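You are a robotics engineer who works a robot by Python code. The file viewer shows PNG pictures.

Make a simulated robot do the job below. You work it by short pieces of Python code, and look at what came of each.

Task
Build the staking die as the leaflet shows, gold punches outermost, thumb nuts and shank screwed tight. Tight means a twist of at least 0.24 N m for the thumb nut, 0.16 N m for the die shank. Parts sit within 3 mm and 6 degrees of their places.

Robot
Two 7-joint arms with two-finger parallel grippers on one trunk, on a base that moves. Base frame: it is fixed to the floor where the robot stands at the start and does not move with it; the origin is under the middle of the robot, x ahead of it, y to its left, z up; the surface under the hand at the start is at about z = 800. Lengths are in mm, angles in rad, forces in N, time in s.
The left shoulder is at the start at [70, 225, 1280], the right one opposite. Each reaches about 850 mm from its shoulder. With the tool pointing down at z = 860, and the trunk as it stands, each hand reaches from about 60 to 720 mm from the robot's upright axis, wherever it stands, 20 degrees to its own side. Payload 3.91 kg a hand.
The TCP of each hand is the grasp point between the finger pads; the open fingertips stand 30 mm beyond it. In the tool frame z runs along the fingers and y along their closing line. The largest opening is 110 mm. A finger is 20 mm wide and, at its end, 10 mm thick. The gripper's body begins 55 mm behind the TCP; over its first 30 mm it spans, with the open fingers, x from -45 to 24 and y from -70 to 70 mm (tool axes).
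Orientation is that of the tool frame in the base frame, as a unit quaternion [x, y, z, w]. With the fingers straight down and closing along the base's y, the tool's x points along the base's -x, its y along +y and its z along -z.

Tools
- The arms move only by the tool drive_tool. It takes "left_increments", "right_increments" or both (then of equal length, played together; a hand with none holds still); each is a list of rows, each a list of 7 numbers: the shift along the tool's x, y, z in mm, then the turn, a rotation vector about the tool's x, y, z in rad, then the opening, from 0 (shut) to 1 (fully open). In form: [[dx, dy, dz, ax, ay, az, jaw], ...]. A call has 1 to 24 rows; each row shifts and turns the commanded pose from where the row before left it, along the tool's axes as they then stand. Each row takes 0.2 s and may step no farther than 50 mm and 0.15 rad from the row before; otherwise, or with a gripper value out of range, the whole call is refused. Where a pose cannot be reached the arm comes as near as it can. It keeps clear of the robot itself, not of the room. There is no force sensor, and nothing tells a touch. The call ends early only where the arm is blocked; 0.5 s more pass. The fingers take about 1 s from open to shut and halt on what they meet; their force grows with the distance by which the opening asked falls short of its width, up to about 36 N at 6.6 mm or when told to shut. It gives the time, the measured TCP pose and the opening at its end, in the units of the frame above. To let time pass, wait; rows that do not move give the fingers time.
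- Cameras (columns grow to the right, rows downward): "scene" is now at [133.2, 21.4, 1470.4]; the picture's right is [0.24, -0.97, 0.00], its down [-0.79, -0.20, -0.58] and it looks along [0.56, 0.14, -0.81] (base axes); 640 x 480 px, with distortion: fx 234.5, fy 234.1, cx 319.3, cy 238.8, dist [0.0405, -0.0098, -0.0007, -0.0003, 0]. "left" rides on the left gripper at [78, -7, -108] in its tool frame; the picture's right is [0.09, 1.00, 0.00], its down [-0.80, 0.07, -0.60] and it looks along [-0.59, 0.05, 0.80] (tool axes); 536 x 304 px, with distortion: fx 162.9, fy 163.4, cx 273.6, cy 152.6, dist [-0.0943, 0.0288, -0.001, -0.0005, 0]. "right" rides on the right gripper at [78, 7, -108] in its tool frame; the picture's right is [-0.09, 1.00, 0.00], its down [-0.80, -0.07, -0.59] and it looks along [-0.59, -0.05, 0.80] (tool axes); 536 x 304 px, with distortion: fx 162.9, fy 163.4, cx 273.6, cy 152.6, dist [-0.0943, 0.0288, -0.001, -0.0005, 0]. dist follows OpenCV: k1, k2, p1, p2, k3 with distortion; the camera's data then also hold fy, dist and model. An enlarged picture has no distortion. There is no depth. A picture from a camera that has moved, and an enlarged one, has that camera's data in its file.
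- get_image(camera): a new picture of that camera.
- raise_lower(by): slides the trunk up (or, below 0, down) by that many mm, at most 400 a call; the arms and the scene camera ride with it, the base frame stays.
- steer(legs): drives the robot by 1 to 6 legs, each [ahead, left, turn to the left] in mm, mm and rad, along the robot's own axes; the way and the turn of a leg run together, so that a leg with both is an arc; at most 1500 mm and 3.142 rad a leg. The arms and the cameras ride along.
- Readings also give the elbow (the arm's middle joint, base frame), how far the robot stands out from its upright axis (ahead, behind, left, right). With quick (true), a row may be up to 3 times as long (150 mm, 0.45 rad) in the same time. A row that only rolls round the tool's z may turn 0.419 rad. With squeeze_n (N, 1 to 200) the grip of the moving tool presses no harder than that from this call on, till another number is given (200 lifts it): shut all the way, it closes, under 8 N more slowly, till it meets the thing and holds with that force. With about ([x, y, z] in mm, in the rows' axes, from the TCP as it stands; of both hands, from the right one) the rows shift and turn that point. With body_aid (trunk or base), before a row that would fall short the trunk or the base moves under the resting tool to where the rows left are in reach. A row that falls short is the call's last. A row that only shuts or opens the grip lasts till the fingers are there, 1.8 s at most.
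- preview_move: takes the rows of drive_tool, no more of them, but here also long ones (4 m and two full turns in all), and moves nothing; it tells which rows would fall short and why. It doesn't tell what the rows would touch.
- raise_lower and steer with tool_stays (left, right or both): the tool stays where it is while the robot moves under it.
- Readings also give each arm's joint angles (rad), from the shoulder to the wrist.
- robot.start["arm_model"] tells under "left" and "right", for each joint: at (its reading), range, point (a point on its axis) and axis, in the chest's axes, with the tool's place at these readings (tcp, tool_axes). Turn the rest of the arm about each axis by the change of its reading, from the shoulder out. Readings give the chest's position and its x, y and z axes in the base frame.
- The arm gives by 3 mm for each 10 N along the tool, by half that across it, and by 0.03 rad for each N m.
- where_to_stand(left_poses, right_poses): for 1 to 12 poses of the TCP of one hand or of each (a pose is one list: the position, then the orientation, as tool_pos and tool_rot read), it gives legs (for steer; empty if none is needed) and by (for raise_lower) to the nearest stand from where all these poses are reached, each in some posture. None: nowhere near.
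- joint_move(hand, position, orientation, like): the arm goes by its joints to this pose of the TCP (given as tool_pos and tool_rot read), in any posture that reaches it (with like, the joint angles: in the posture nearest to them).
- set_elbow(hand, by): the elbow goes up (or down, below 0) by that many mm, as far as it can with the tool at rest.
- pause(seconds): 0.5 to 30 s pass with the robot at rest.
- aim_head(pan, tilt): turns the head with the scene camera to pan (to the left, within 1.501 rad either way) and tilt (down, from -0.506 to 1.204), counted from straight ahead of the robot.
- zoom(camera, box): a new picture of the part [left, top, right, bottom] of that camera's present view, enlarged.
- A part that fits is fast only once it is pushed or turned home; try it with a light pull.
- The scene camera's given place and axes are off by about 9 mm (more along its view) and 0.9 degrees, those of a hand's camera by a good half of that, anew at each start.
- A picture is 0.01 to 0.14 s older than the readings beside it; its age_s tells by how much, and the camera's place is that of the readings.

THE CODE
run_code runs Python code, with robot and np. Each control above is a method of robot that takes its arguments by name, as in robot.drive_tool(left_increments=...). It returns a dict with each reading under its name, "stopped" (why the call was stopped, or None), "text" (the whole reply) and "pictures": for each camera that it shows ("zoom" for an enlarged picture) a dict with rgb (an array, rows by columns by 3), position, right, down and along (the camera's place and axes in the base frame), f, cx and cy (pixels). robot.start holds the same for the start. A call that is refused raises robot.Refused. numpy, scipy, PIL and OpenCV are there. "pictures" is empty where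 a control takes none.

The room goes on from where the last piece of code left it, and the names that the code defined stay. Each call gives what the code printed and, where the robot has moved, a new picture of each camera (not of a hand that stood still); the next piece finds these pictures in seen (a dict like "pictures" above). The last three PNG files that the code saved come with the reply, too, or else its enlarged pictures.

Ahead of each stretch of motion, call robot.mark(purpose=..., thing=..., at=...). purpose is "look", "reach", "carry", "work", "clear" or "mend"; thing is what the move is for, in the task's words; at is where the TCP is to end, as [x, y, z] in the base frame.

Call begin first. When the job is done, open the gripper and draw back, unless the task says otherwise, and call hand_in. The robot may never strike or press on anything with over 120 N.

Request:
begin()

```text
The code runs in /workdir/runs/start0.
clock: 0.0
left_tool_pos: [456.6, 377.9, 1058.9]
left_tool_rot: [-0.001, 1.0, -0.001, -0.001]
left_gripper_width: 110.2
left_joint angles: [-0.586, 2.222, 0.37, 1.841, -1.114, 0.424, 2.251]
left_elbow: [189.6, 457.6, 1427.4]
right_tool_pos: [374.2, -38.8, 1156.4]
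right_tool_rot: [0.0, 1.0, 0.0, 0.0]
right_gripper_width: 109.9
right_joint angles: [2.454, 0.349, -1.991, 2.068, -1.087, 0.677, -3.002]
right_elbow: [257.7, -310.3, 1496.5]
trunk travel left (down, up): [-775.0, 165.0]
robot x, y, heading: [-0.8, 0.6, 0.004]
stands out: [508.0, 265.0, 541.0, 377.0]
chest position: [5.0, 1.5, 1280.5]
chest axes: [[1.0, 0.0, -0.0036], [0.0, 1.0, -0.0014], [0.0036, 0.0014, 1.0]]
head pan, tilt: [0.244, 0.949]
at 0 s; pictures: scene, right, left
```

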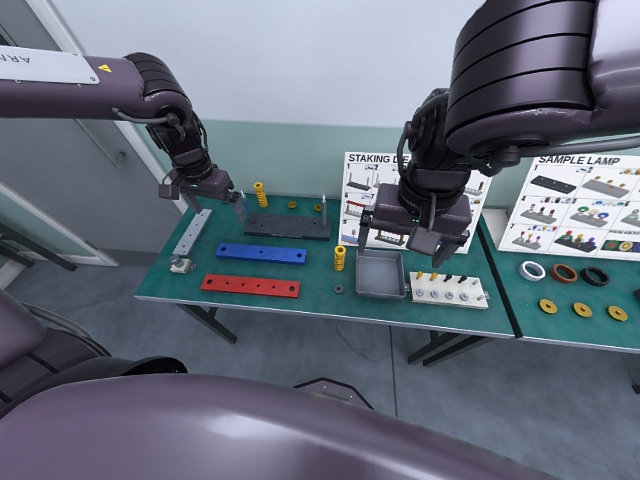

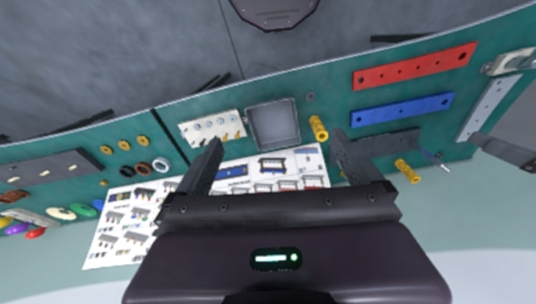

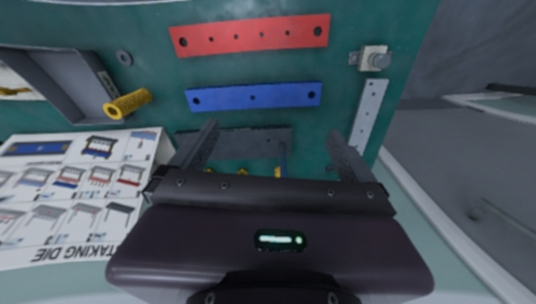

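```python
from PIL import Image
print(robot.start.keys())
print(robot.start['text'])
print(robot.start['arm_model'])
for k,v in robot.start['pictures'].items():
    print(k,{a:b for a,b in v.items() if a!='rgb'})
def Z(cam,box,name):
    r=robot.zoom(camera=cam,box=box)
    p=r['pictures']['zoom']
    Image.fromarray(p['rgb']).save(name+'.png')
    print(name,p['rgb'].shape,{a:b for a,b in p.items() if a!='rgb'})
    return p
z1=Z('scene',[335,145,495,265],'z1')
z2=Z('scene',[150,170,350,320],'z2')
z3=Z('scene',[330,225,500,325],'z3')
```

```text
dict_keys(['stopped', 'text', 'clock', 'left_tool_pos', 'left_tool_rot', 'left_gripper_width', 'left_joint angles', 'left_elbow', 'right_tool_pos', 'right_tool_rot', 'right_gripper_width', 'right_joint angles', 'right_elbow', 'trunk travel left (down, up)', 'robot x, y, heading', 'stands out', 'chest position', 'chest axes', 'head pan, tilt', 'pictures', 'arm_model'])
clock: 0.0
left_tool_pos: [456.6, 377.9, 1058.9]
left_tool_rot: [-0.001, 1.0, -0.001, -0.001]
left_gripper_width: 110.2
left_joint angles: [-0.586, 2.222, 0.37, 1.841, -1.114, 0.424, 2.251]
left_elbow: [189.6, 457.6, 1427.4]
right_tool_pos: [374.2, -38.8, 1156.4]
right_tool_rot: [0.0, 1.0, 0.0, 0.0]
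right_gripper_width: 109.9
right_joint angles: [2.454, 0.349, -1.991, 2.068, -1.087, 0.677, -3.002]
right_elbow: [257.7, -310.3, 1496.5]
trunk travel left (down, up): [-775.0, 165.0]
robot x, y, heading: [-0.8, 0.6, 0.004]
stands out: [508.0, 265.0, 541.0, 377.0]
chest position: [5.0, 1.5, 1280.5]
chest axes: [[1.0, 0.0, -0.0036], [0.0, 1.0, -0.0014], [0.0036, 0.0014, 1.0]]
head pan, tilt: [0.244, 0.949]
{'left': {'at': [-0.58608, 2.22163, 0.36966, 1.84062, -1.11282, 0.42359, 2.25113], 'range': [[-1.15192, 2.96706], [-0.40143, 2.56563], [-2.56563, 2.56563], [0.03491, 2.51327], [-1.46608, 1.46608], [-2.00713, 2.00713], [-3.00197, 3.00197]], 'point': [[65.4, 153.2, 0.6], [65.4, 223.2, 0.7], [95.4, 294.8, 46.4], [184.1, 457.3, 147.4], [427.5, 351.1, 42.1], [447.4, 375.1, -26.1], [447.7, 375.2, -81.1]], 'axis': [[0.0, -1.0, -0.0014], [0.8351, 0.0008, -0.5501], [-0.3333, -0.7949, -0.5071], [-0.1064, 0.5661, -0.8174], [-0.571, -0.7078, -0.4159], [-0.7772, 0.6292, -0.0039], [-0.0063, -0.0016, 1.0]], 'slides': [False, False, False, False, False, False, False], 'tcp': [448.6, 375.4, -216.1], 'tool_axes': [[-1.0, 0.0003, -0.0063], [0.0003, 1.0, 0.0016], [0.0063, 0.0016, -1.0]]}, 'right': {'at': [2.45341, 0.34872, -1.99072, 2.06752, -1.08734, 0.67789, -3.00179], 'range': [[-1.15192, 2.96706], [-0.40143, 2.56563], [-2.56563, 2.56563], [0.03491, 2.51327], [-1.46608, 1.46608], [-2.00713, 2.00713], [-3.00197, 3.00197]], 'point': [[65.4, -156.8, 0.2], [65.4, -226.8, 0.1], [118.9, -257.6, 65.6], [253.9, -312.4, 218.1], [317.1, -48.7, 128.2], [364.1, -42.0, 70.1], [364.5, -42.0, 15.1]], 'axis': [[0.0, -1.0, -0.0014], [0.7747, 0.0009, -0.6324], [0.5943, -0.3426, 0.7276], [-0.6193, 0.3822, 0.6859], [0.767, 0.1077, 0.6326], [-0.1393, 0.9903, 0.0003], [0.0069, 0.0012, -1.0]], 'slides': [False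, False, False, False, False, False, False], 'tcp': [365.4, -41.8, -119.9], 'tool_axes': [[-1.0, 0.0, -0.0069], [0.0, 1.0, 0.0012], [0.0069, 0.0012, -1.0]]}}
scene {'position': array([ 133.2,   21.4, 1470.4]), 'right': array([ 2.411e-01, -9.705e-01,  5.000e-04]), 'down': array([-0.7908, -0.1967, -0.5796]), 'along': array([ 0.5626,  0.1394, -0.8149]), 'f': 234.5, 'cx': 319.3, 'cy': 238.8, 'fy': 234.1, 'dist': array([ 0.0405, -0.0098, -0.0007, -0.0003,  0.    ]), 'model': 'radial', 'age_s': 0.03}
right {'position': array([ 295.9,  -30.5, 1264.3]), 'right': array([ 0.0877,  0.9961, -0.0025]), 'down': array([ 0.8006, -0.0689,  0.5953]), 'along': array([ 0.5928, -0.0542, -0.8035]), 'f': 162.9, 'cx': 273.6, 'cy': 152.6, 'fy': 163.4, 'dist': array([-0.0943,  0.0288, -0.001 , -0.0005,  0.    ]), 'model': 'radial', 'age_s': 0.025}
left {'position': array([ 379.1,  372.7, 1167. ]), 'right': array([-0.0886,  0.996 , -0.0011]), 'down': array([0.8021, 0.0719, 0.5929]), 'along': array([ 0.5907,  0.0517, -0.8053]), 'f': 162.9, 'cx': 273.6, 'cy': 152.6, 'fy': 163.4, 'dist': array([-0.0943,  0.0288, -0.001 , -0.0005,  0.    ]), 'model': 'radial', 'age_s': 0.036}
z1 (480, 640, 3) {'position': array([ 133.2,   21.4, 1470.4]), 'right': array([ 2.411e-01, -9.705e-01,  5.000e-04]), 'down': array([-0.7908, -0.1967, -0.5796]), 'along': array([ 0.5626,  0.1394, -0.8149]), 'f': 941.8, 'cx': -57.8, 'cy': 374.5, 'age_s': 0.03}
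z2 (480, 640, 3) {'position': array([ 133.2,   21.4, 1470.4]), 'right': array([ 2.411e-01, -9.705e-01,  5.000e-04]), 'down': array([-0.7908, -0.1967, -0.5796]), 'along': array([ 0.5626,  0.1394, -0.8149]), 'f': 752.5, 'cx': 537.3, 'cy': 220.1, 'age_s': 0.03}
z3 (480, 640, 3) {'position': array([ 133.2,   21.4, 1470.4]), 'right': array([ 2.411e-01, -9.705e-01,  5.000e-04]), 'down': array([-0.7908, -0.1967, -0.5796]), 'along': array([ 0.5626,  0.1394, -0.8149]), 'f': 901.1, 'cx': -41.1, 'cy': 101.3, 'age_s': 0.03}
at 0 s; pictures: z1.png, z2.png, z3.png
```

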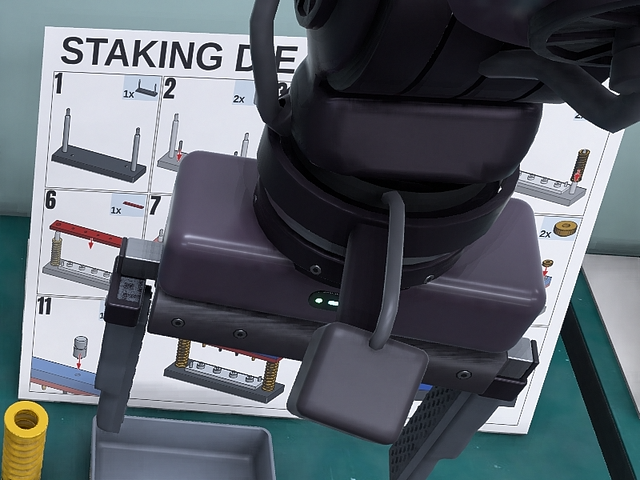

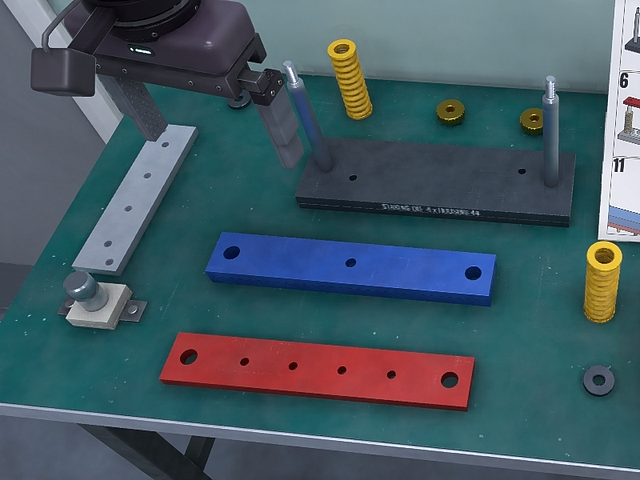

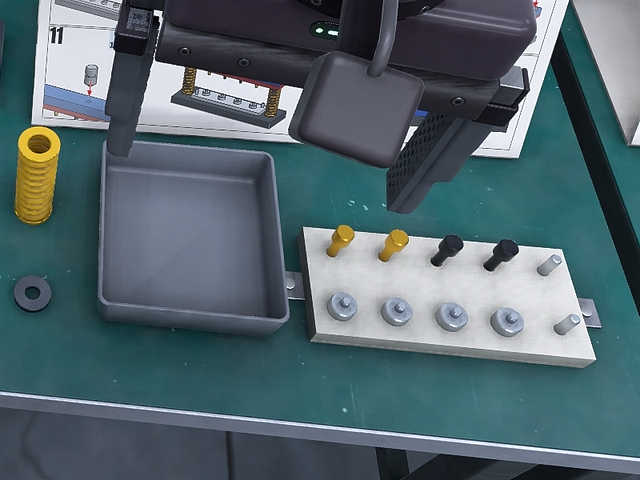

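```python
def Z(cam,box,name,rot=0):
    r=robot.zoom(camera=cam,box=box)
    p=r['pictures']['zoom']
    im=Image.fromarray(p['rgb'])
    if rot: im=im.rotate(rot,expand=True)
    im.save(name+'.png')
    return p
z1=Z('left',[0,125,180,275],'z1',180)
z2=Z('right',[195,135,335,200],'z2',180)
z3=Z('left',[0,130,90,205],'z3',180)
```

```text
at 0 s; pictures: z1.png, z2.png, z3.png
```

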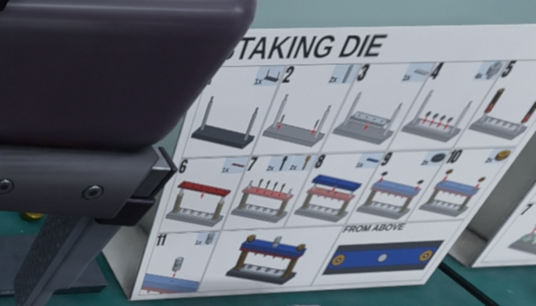

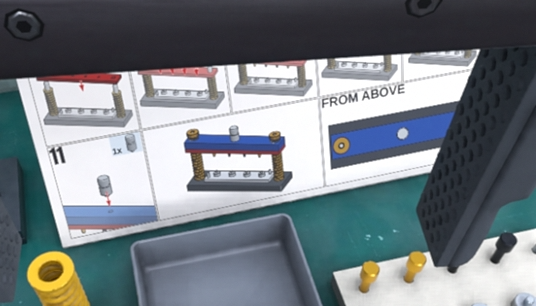

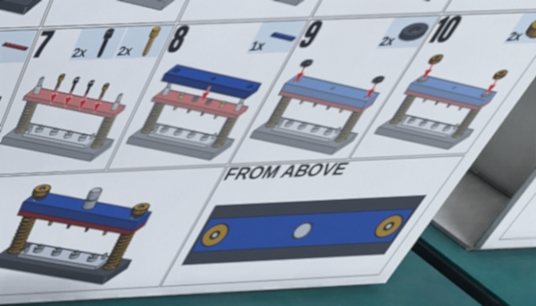

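```python
def Z(cam,box,name,rot=0,scale=2):
    r=robot.zoom(camera=cam,box=box)
    p=r['pictures']['zoom']
    im=Image.fromarray(p['rgb'])
    if rot: im=im.rotate(rot,expand=True)
    if scale!=1: im=im.resize((int(im.width*scale),int(im.height*scale)),Image.LANCZOS)
    im.save(name+'.png')
    return p
z1=Z('left',[0,185,80,235],'z1',180)
z2=Z('left',[55,185,135,235],'z2',180)
z3=Z('left',[65,150,145,200],'z3',180)
```

```text
at 0 s; pictures: z1.png, z2.png, z3.png
```

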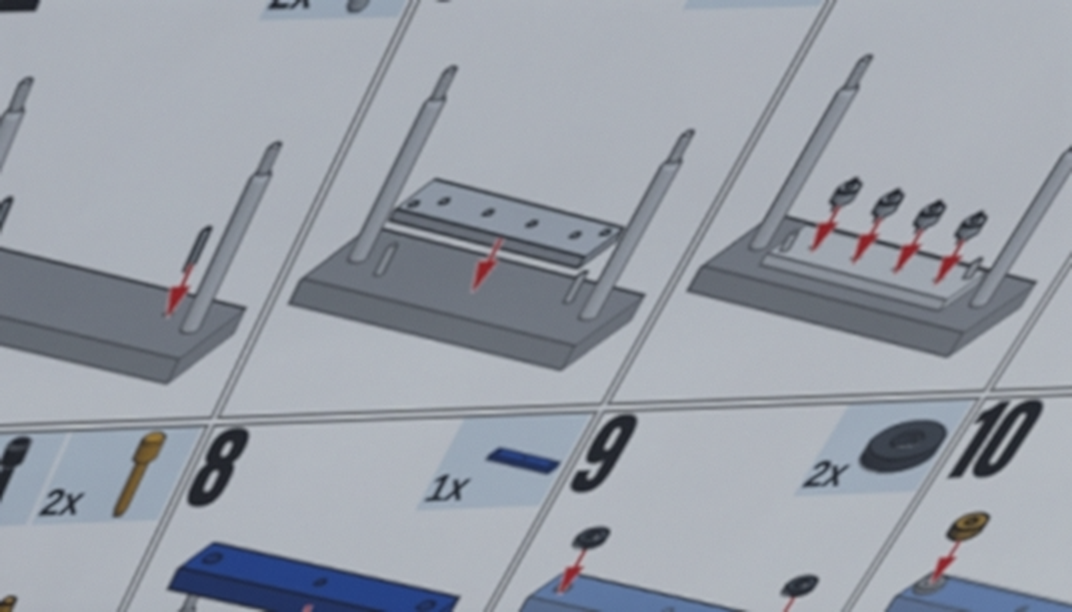

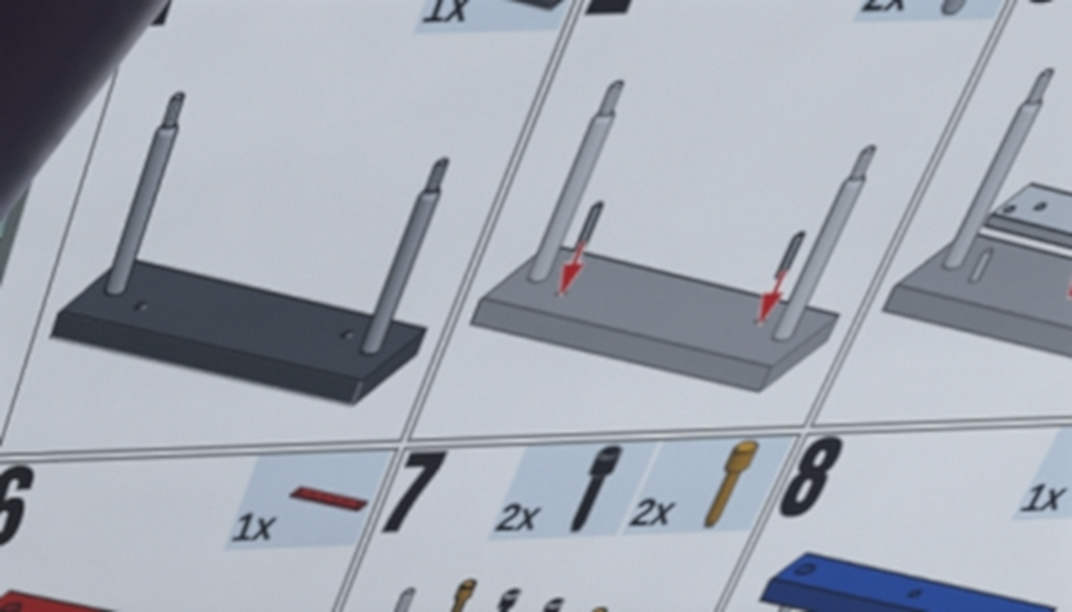

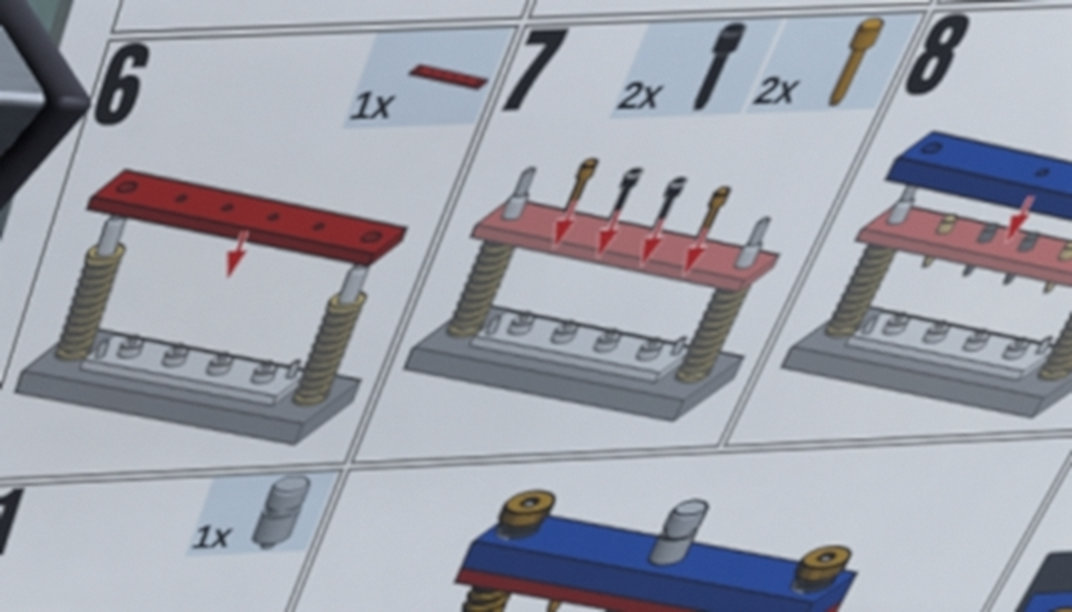

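```python
z1=Z('left',[0,205,50,255],'z1',180)
z2=Z('left',[0,160,60,200],'z2',180)
z3=Z('left',[70,130,160,172],'z3',180)
```

```text
at 0 s; pictures: z1.png, z2.png, z3.png
```

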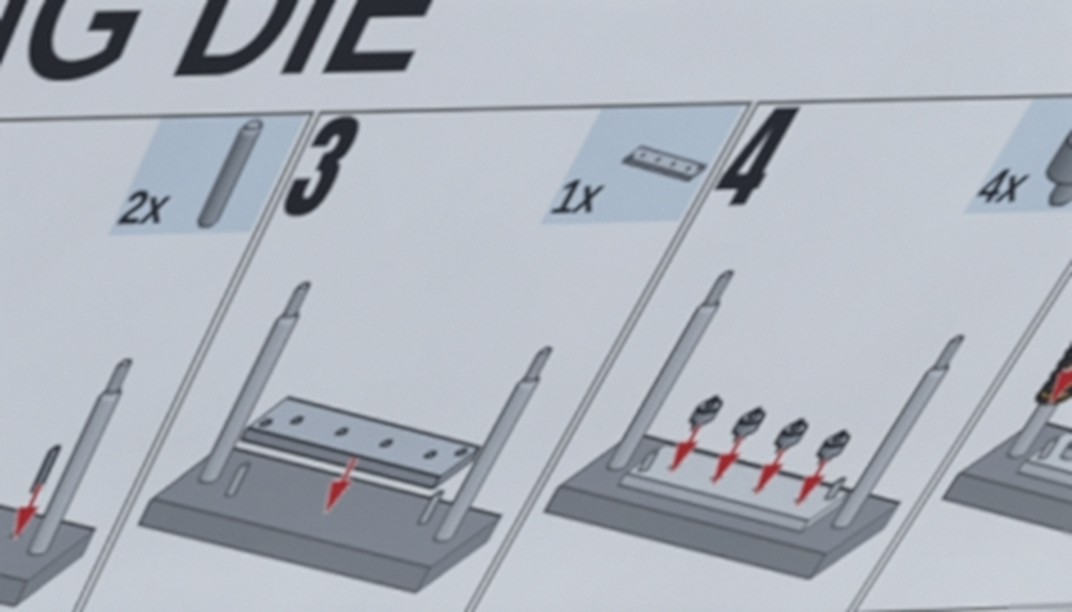

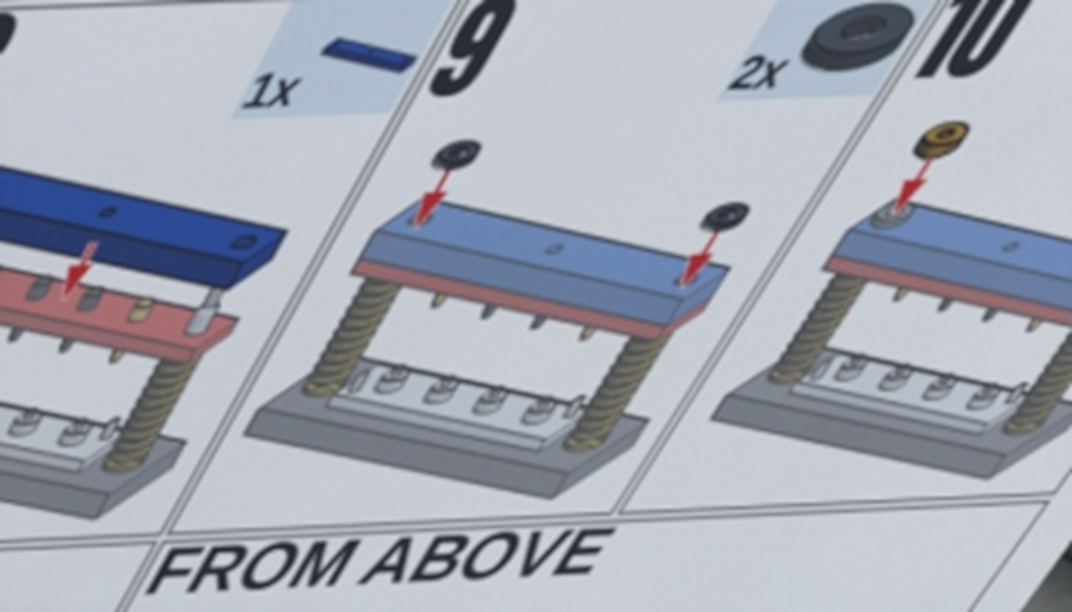

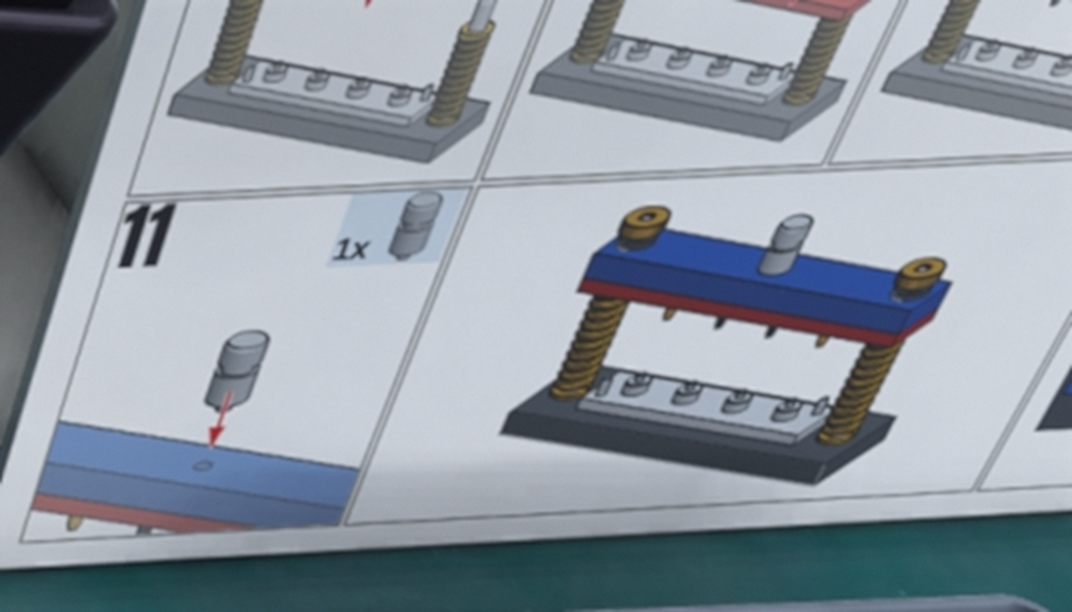

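```python
import cv2, pickle
from scipy.spatial.transform import Rotation as Rot
np.set_printoptions(precision=2,suppress=True,linewidth=160)
state={k:v for k,v in robot.start.items() if k!='pictures'}
PICS={}
def Z(cam,box,name,rot=0,scale=2,save=True):
    r=robot.zoom(camera=cam,box=[float(b) for b in box])
    p=r['pictures']['zoom']
    p['cam']=cam
    p['state']={k:v for k,v in state.items() if k not in('pictures','arm_model','text')}
    p['rr']={k:v for k,v in r.items() if k not in('pictures',)}
    PICS[name]=p
    im=Image.fromarray(p['rgb'])
    if rot: im=im.rotate(rot,expand=True)
    if scale!=1: im=im.resize((int(im.width*scale),int(im.height*scale)),Image.LANCZOS)
    if save: im.save(name+'.png')
    return p
a=Z('scene',[230,170,337,250],'s0_base')
print(a['rr'])
b=Z('scene',[400,255,507,335],'s0_rack')
c=Z('scene',[145,195,252,275],'s0_left')
for p in (a,b,c): print(p['f'],p['cx'],p['cy'])
```

```text
{'stopped': None, 'text': '6.01 times; it has an f, cx and cy of its own', '6.01 times; it has an f, cx and cy of its own': ''}
1409.4 533.5 412.4
1416.4 -476.9 -96.8
1410.9 1035.7 262.5
at 0 s; pictures: s0_base.png, s0_rack.png, s0_left.png
```

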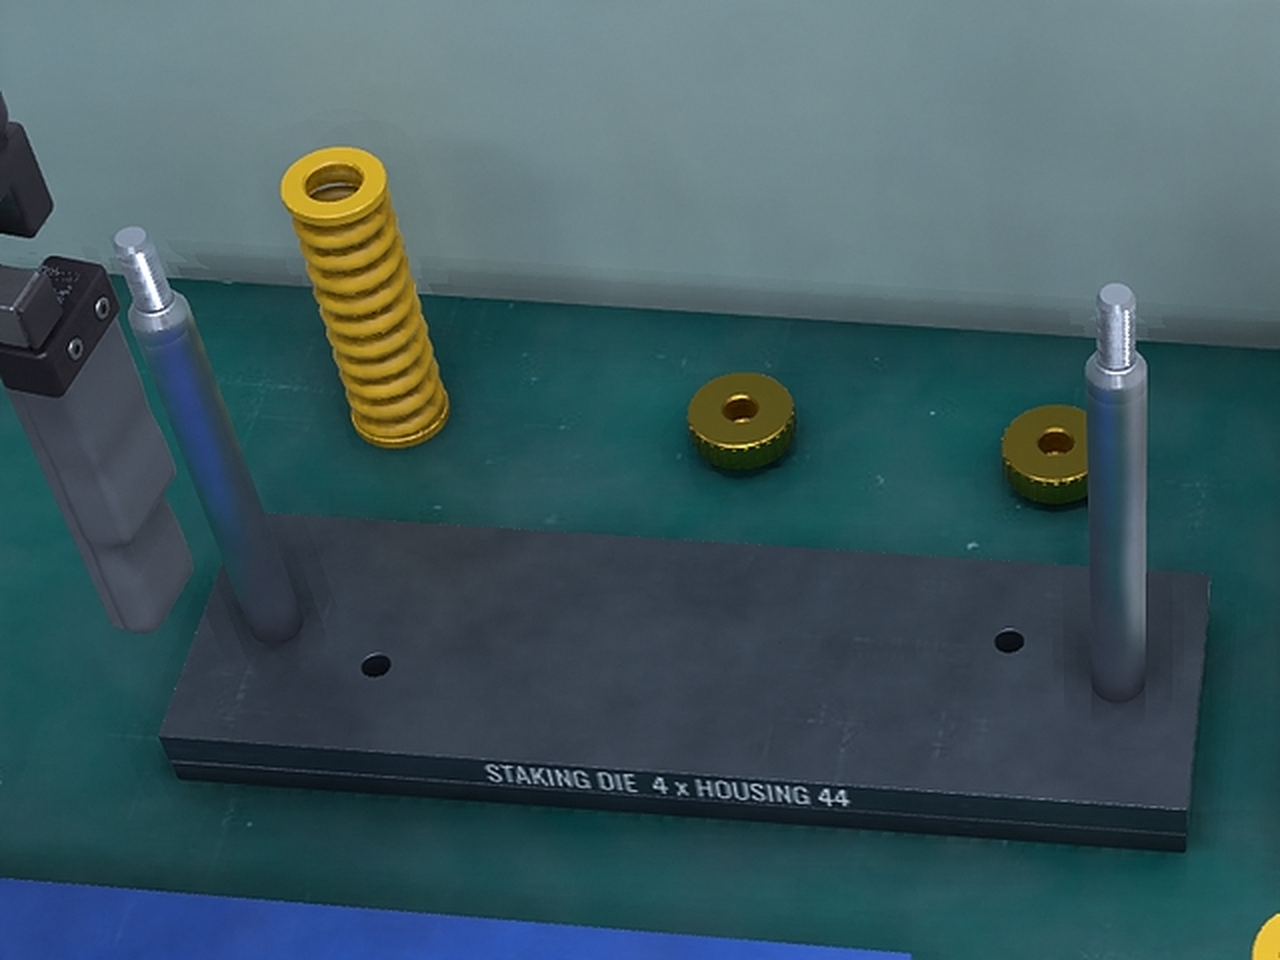

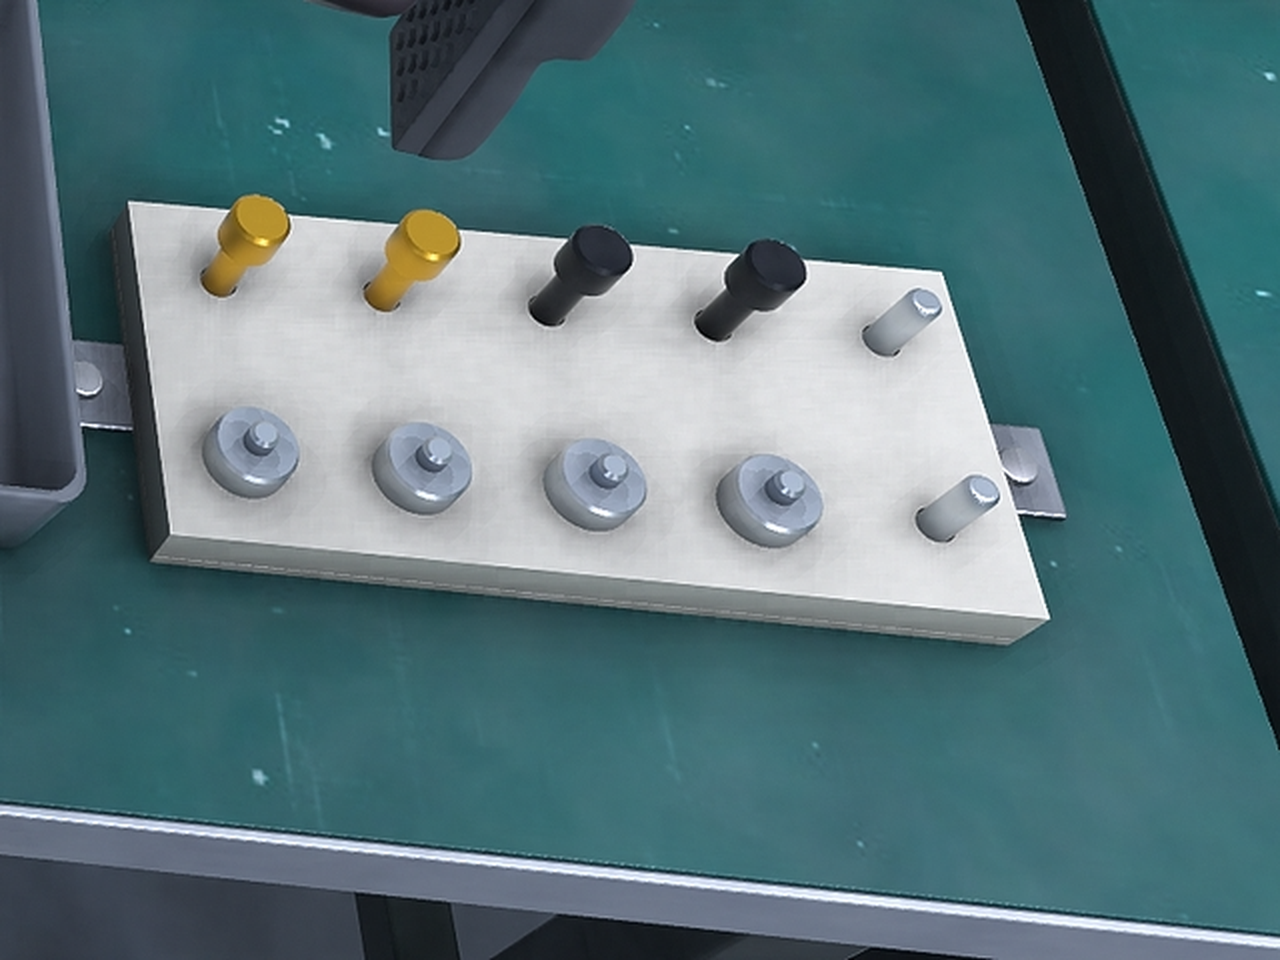

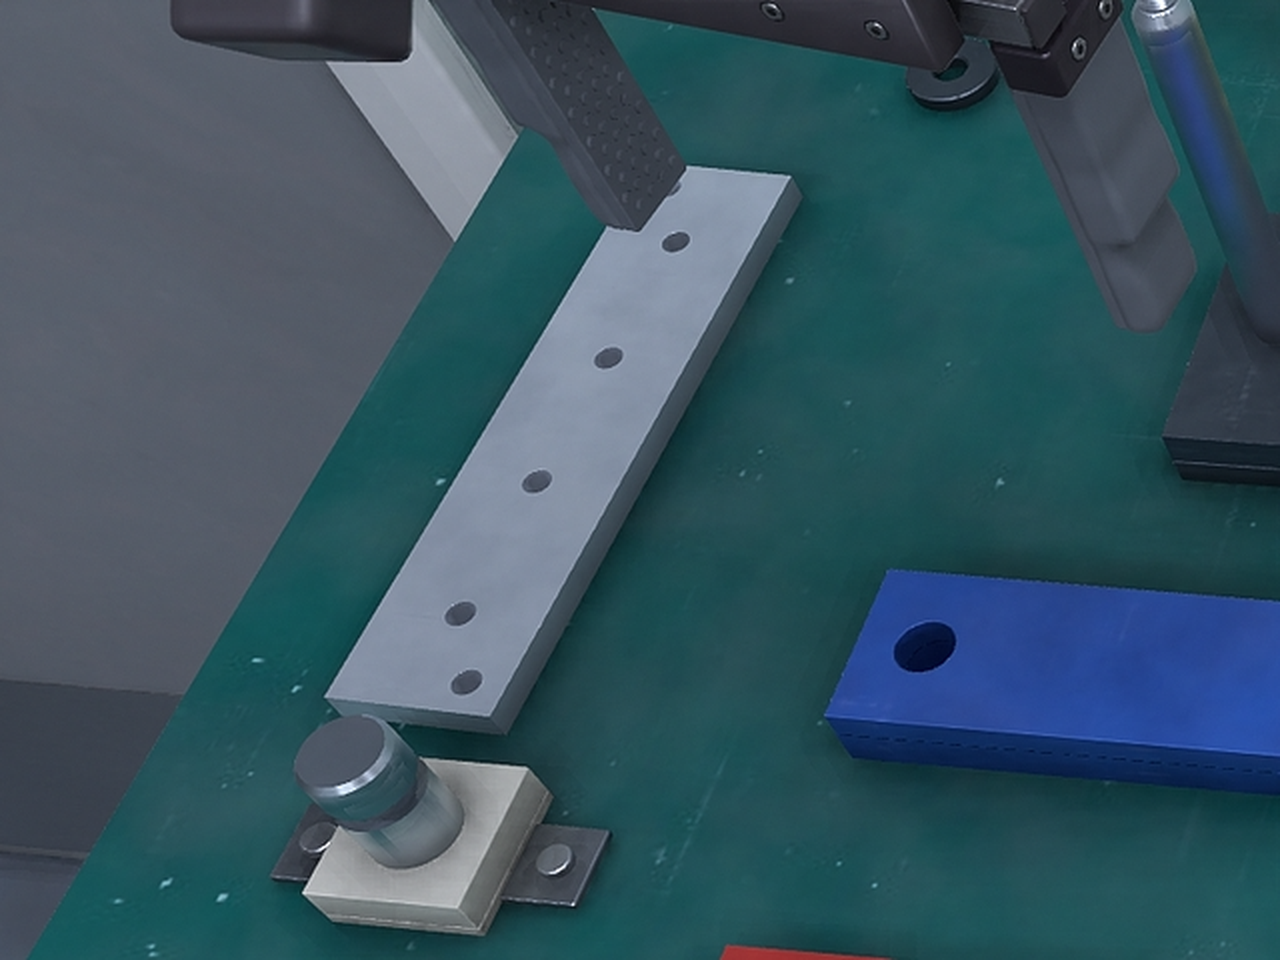

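```python
a=Z('scene',[195,230,315,320],'s0_plates')
b=Z('scene',[300,230,407,310],'s0_spr')
def ray(p,u,v,s=2):
    if isinstance(p,str): p=PICS[p]
    u=(u+0.5)/s-0.5; v=(v+0.5)/s-0.5
    d=np.array(p['along'])+np.array(p['right'])*(u-p['cx'])/p['f']+np.array(p['down'])*(v-p['cy'])/p['f']
    return np.array(p['position'],float),d/np.linalg.norm(d)
def onz(p,u,v,z,s=2):
    o,d=ray(p,u,v,s); return o+d*(z-o[2])/d[2]
for n,u,v,z in [('holeL',376,664,820),('holeR',1009,640,820),('postL',272,622,820),('postR',1118,680,820),('cFL',160,737,820),('cFR',1187,808,820),('cBR',1210,574,820),('cFRb',1186,851,800),('spr',400,412,800),('nut1',740,408,816),('nut2',1055,440,816)]:
    print(n,onz('s0_base',u,v,z))
for n,u,v,z in [('c1',129,201,820),('c2',943,271,820),('c3',1049,618,820),('c4',170,534,820),('c3b',1009,645,800),('p1',220,281,820),('p2',383,296,820),('p3',548,310,820),('p4',715,325,820),('d1',883,339,820),('d2',936,523,820)]:
    print(n,onz('s0_rack',u,v,z))
for n,u,v,z in [('h1',676,241,812),('h2',608,357,812),('h3',537,481,812),('h4',460,613,812),('hd',466,682,812),('c',326,699,812),('c',492,715,812),('c',792,175,812),('blueh',924,646,822),('wash',951,70,805),('shank',342,752,870)]:
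    print(n,onz('s0_left',u,v,z))
```

```text
holeL [589.65 344.78 820.  ]
holeR [643.58 165.81 820.  ]
postL [597.17 380.96 820.  ]
postR [636.68 130.89 820.  ]
cFL [549.24 395.21 820.  ]
cFR [596.3  101.14 820.  ]
cBR [683.11 113.33 820.  ]
cFRb [595.46 100.53 800.  ]
spr [703.89 386.94 800.  ]
nut1 [718.05 273.84 816.  ]
nut2 [728.85 173.14 816.  ]
c1 [ 528.88 -166.57  820.  ]
c2 [ 558.28 -366.53  820.  ]
c3 [ 469.24 -378.52  820.  ]
c4 [ 440.51 -178.37  820.  ]
c3b [ 470.19 -380.46  800.  ]
p1 [ 511.38 -189.4   820.  ]
p2 [ 517.01 -229.14  820.  ]
p3 [ 523.01 -269.13  820.  ]
p4 [ 528.8  -309.32  820.  ]
d1 [ 534.91 -349.53  820.  ]
d2 [ 487.47 -355.94  820.  ]
h1 [588.31 577.66 812.  ]
h2 [542.08 573.58 812.  ]
h3 [495.82 569.01 812.  ]
h4 [449.58 564.84 812.  ]
hd [429.66 550.41 812.  ]
c [415.49 584.56 812.  ]
c [421.89 537.55 812.  ]
c [621.79 556.56 812.  ]
blueh [465.76 427.34 822.  ]
wash [681.43 534.75 805.  ]
shank [377.98 522.06 870.  ]
at 0 s; pictures: s0_plates.png, s0_spr.png
```

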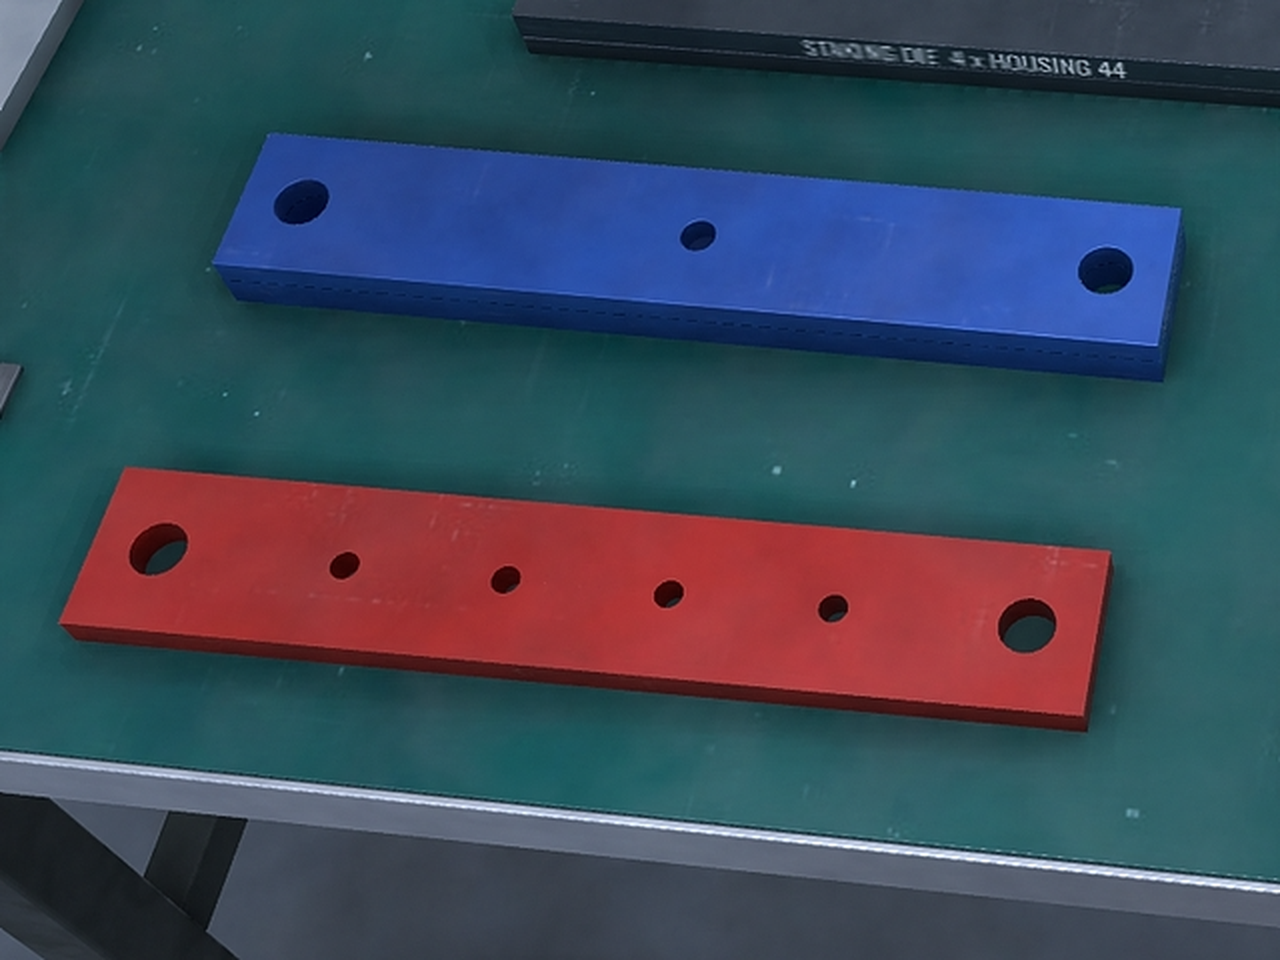

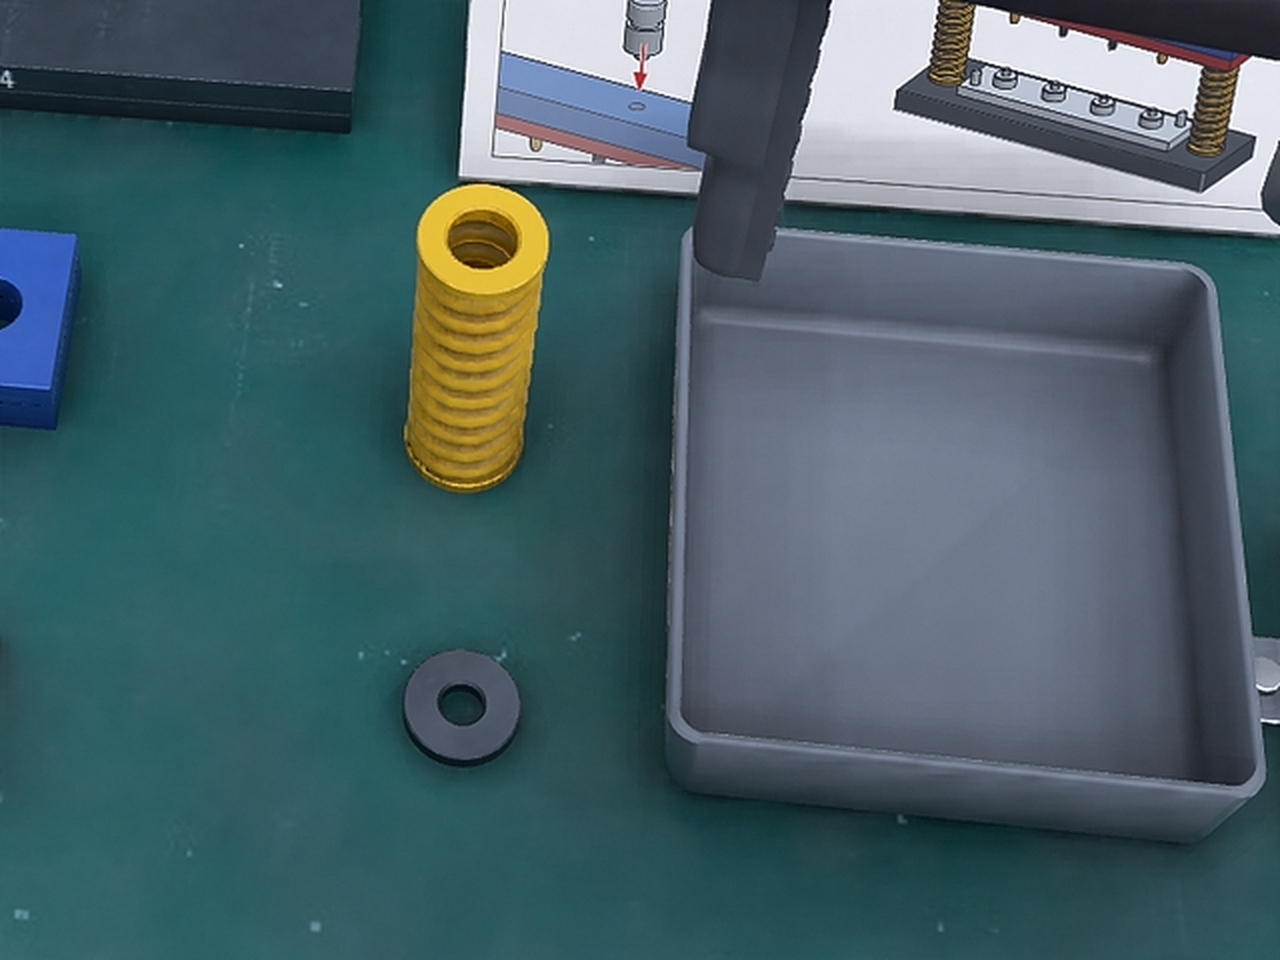

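```python
import time
lib=r'''
import numpy as np, cv2, time
from PIL import Image
from scipy.spatial.transform import Rotation as Rot
from scipy.optimize import least_squares
from scipy import ndimage as ndi
RAW={'scene':dict(f=234.5,fy=234.1,cx=319.3,cy=238.8,dist=[0.0405,-0.0098,-0.0007,-0.0003,0],W=640,H=480),
 'left':dict(f=162.9,fy=163.4,cx=273.6,cy=152.6,dist=[-0.0943,0.0288,-0.001,-0.0005,0],W=536,H=304)}
RAW['right']=RAW['left']
def givenpose(p):
    R=np.array([p['right'],p['down'],p['along']],float).T
    U,_,Vt=np.linalg.svd(R)
    return U@Vt,np.array(p['position'],float)
def campose(p,cal=None):
    R,t=givenpose(p)
    d=(cal or CAL)[p['cam']]
    t=t+R@d[:3]; R=R@Rot.from_rotvec(d[3:6]).as_matrix()
    e=VCORR.get(p.get('view')) if cal is None else None
    if e is not None:
        t=t+e[:3]; R=Rot.from_rotvec(e[3:6]).as_matrix()@R
    return R,t
def proj(p,P):
    if isinstance(p,str): p=PICS[p]
    R,t=campose(p); q=(np.asarray(P,float)-t)@R
    return np.stack([p['cx']+p['f']*q[...,0]/q[...,2],p['cy']+p['f']*q[...,1]/q[...,2]],-1)
def ray(p,u,v,s=2):
    if isinstance(p,str): p=PICS[p]
    u=(u+0.5)/s-0.5; v=(v+0.5)/s-0.5
    R,t=campose(p)
    d=R@np.array([(u-p['cx'])/p['f'],(v-p['cy'])/p['f'],1.])
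    return t,d/np.linalg.norm(d)
def onz(p,u,v,z,s=2):
    o,d=ray(p,u,v,s); return o+d*(z-o[2])/d[2]
def tri(*rays):
    A=np.zeros((3,3));b=np.zeros(3)
    for o,d in rays:
        M=np.eye(3)-np.outer(d,d);A+=M;b+=M@o
    P=np.linalg.solve(A,b)
    return P,[round(float(np.linalg.norm(np.cross(P-o,d))),2) for o,d in rays]
def zat(p,u,v,xy,s=2):
    o,d=ray(p,u,v,s); k=(np.array(xy[:2])-o[:2])@d[:2]/(d[:2]@d[:2]); return o+k*d
def curpic(cam):
    if CUR.get(cam) is None:
        p=robot.get_image(camera=cam)['pictures'][cam]; p['cam']=cam; p['view']=(cam,POSEID[0]); CUR[cam]=p
    return CUR[cam]
def rawpix(cam,P):
    p=curpic(cam); R,t=campose(p); q=(np.asarray(P,float)-t)@R; k=RAW[cam]
    K=np.array([[k['f'],0,k['cx']],[0,k['fy'],k['cy']],[0,0,1]])
    uv,_=cv2.projectPoints(q.reshape(1,3),np.zeros(3),np.zeros(3),K,np.array(k['dist'],float))
    return uv.ravel(),q[2]
def Z(cam,box,name=None,rot=0,scale=2,save=True):
    r=robot.zoom(camera=cam,box=[float(b) for b in box])
    p=r['pictures']['zoom']; p['cam']=cam; p['view']=(cam,POSEID[0])
    p['state']={k:v for k,v in state.items() if k not in('pictures','arm_model','text')}
    if name:
        PICS[name]=p
        if save: show(p,name,rot=rot,scale=scale)
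    return p
def show(p,name,rot=0,scale=2,pts=None,lines=None):
    if isinstance(p,str): p=PICS[p]
    im=cv2.resize(p['rgb'],None,fx=scale,fy=scale,interpolation=cv2.INTER_CUBIC) if scale!=1 else p['rgb'].copy()
    im=np.ascontiguousarray(im)
    if pts is not None:
        for q in pts:
            cv2.circle(im,tuple(int(round(((c+0.5)*scale-0.5)*16)) for c in q),16,(255,0,255),-1,cv2.LINE_AA,4)
    if lines is not None:
        for L in lines:
            q=np.round(((proj(p,L)+0.5)*scale-0.5)*16).astype(np.int32)
            cv2.polylines(im,[q.reshape(-1,1,2)],False,(0,255,0),1,cv2.LINE_AA,4)
    im=Image.fromarray(im)
    if rot: im=im.rotate(rot,expand=True)
    if name: im.save(name+'.png')
    return np.array(im)
def look(cam,P,name=None,mag=6,save=True,scale=2):
    uv,z=rawpix(cam,P); k=RAW[cam]; w=k['W']/mag; h=k['H']/mag
    u=min(max(uv[0],w/2),k['W']-w/2); v=min(max(uv[1],h/2),k['H']-h/2)
    return Z(cam,[u-w/2,v-h/2,u+w/2,v+h/2],name,save=save,scale=scale)
def circ(C,r,n=48,a0=0,a1=2*np.pi):
    a=np.linspace(a0,a1,n+1); return np.array(C,float)+r*np.stack([np.cos(a),np.sin(a),0*a],1)
def sample(p,uv,sig=0.7):
    key='_f%g'%sig
    if key not in p: p[key]=np.stack([ndi.gaussian_filter(p['rgb'][...,c].astype(np.float32),sig) for c in range(3)],-1)
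    f=p[key]
    return np.stack([ndi.map_coordinates(f[...,c],[uv[...,1],uv[...,0]],order=1,mode='nearest') for c in range(3)],-1)
def fitcirc(p,C,r,w=(2.5,1.2,0.7),sign=0,fixr=False,arc=None,n=72,outer=False):
    if isinstance(p,str): p=PICS[p]
    C=np.array(C,float)
    a=np.linspace(0,2*np.pi,n,endpoint=False) if arc is None else np.linspace(arc[0],arc[1],n)
    e=np.stack([np.cos(a),np.sin(a),0*a],1)
    for ww in w:
        rs=np.linspace(max(r-ww,0.2),r+ww,61)
        P=C+e[:,None,:]*rs[None,:,None]
        I=sample(p,proj(p,P))
        G=np.gradient(I,axis=1)
        g=np.linalg.norm(G,axis=2) if sign==0 else np.maximum(sign*G.sum(2),0)
        g=ndi.gaussian_filter1d(g,1.0,axis=1)
        k=np.argmax(g,1)
        if outer:
            for i in range(len(k)):
                pk=[j for j in range(1,60) if g[i,j]>=g[i,j-1] and g[i,j]>=g[i,j+1] and g[i,j]>0.4*g[i].max()]
                if pk: k[i]=pk[-1]
        rr=[]
        for i,kk in enumerate(k):
            lo=kk;hi=kk;m=g[i,kk]*0.7
            while lo>0 and m<g[i,lo-1]<=g[i,lo]: lo-=1
            while hi<60 and m<g[i,hi+1]<=g[i,hi]: hi+=1
            wt=g[i,lo:hi+1]-m+1e-9; rr.append((rs[lo:hi+1]*wt).sum()/wt.sum())
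        Q=C+e*np.array(rr)[:,None]
        fun=lambda x: np.linalg.norm(Q[:,:2]-x[:2],axis=1)-(r if fixr else x[2])
        s=least_squares(fun,[C[0],C[1],r],loss='cauchy',f_scale=0.12*ww)
        C[:2]=s.x[:2]
        if not fixr: r=s.x[2]
    res=fun(s.x)
    return dict(C=C,r=r,med=float(np.median(np.abs(res))),pts=proj(p,Q),uv=proj(p,C),p=p)
def sheet(fits,name,size=160,cols=8,pad=1.6):
    T=[]
    for f in fits:
        p=f['p']; uv=f['uv']; h=max(np.abs(proj(p,circ(f['C'],f['r']))-uv).max()*pad,8); s=size/(2*h)
        M=np.array([[s,0,size/2-s*uv[0]],[0,s,size/2-s*uv[1]]])
        im=cv2.warpAffine(p['rgb'],M,(size,size),flags=cv2.INTER_CUBIC)
        im=np.ascontiguousarray((255*(im/255.)**0.7).astype(np.uint8))
        for q in proj(p,circ(f['C'],f['r'],24)):
            cv2.circle(im,tuple(np.round((M@np.r_[q,1])*16).astype(int).tolist()),14,(0,255,0),-1,cv2.LINE_AA,4)
        cv2.putText(im,f.get('name',''),(2,12),0,0.4,(255,255,0),1)
        T.append(im)
    cols=min(cols,len(T))
    while len(T)%cols: T.append(np.zeros_like(T[0]))
    Image.fromarray(np.vstack([np.hstack(T[i:i+cols]) for i in range(0,len(T),cols)])).save(name+'.png')
'''
open('lib.py','w').write(lib)
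CAL={c:np.zeros(6) for c in ('scene','left','right')}; VCORR={}; CUR={}; POSEID=[0]
exec(lib)
for p in PICS.values(): p['view']=(p['cam'],0)
t=time.time()
a=look('left',[519,571,812],'l0_grey',mag=3)
b=look('left',[600,370,860],'l0_post',mag=4)
c=look('right',[500,-270,830],'r0_rack',mag=6)
print(time.time()-t)
print(zat('s0_base',1117,293,[636.7,130.9]),zat('s0_base',131,236,[597.2,381]),zat('s0_base',1116,372,[636.7,130.9]))
```

```text
3.7761354446411133
[636.14 133.4  974.99] [596.9  381.39 973.74] [636.18 133.25 947.3 ]
at 0 s; pictures: l0_grey.png, l0_post.png, r0_rack.png
```

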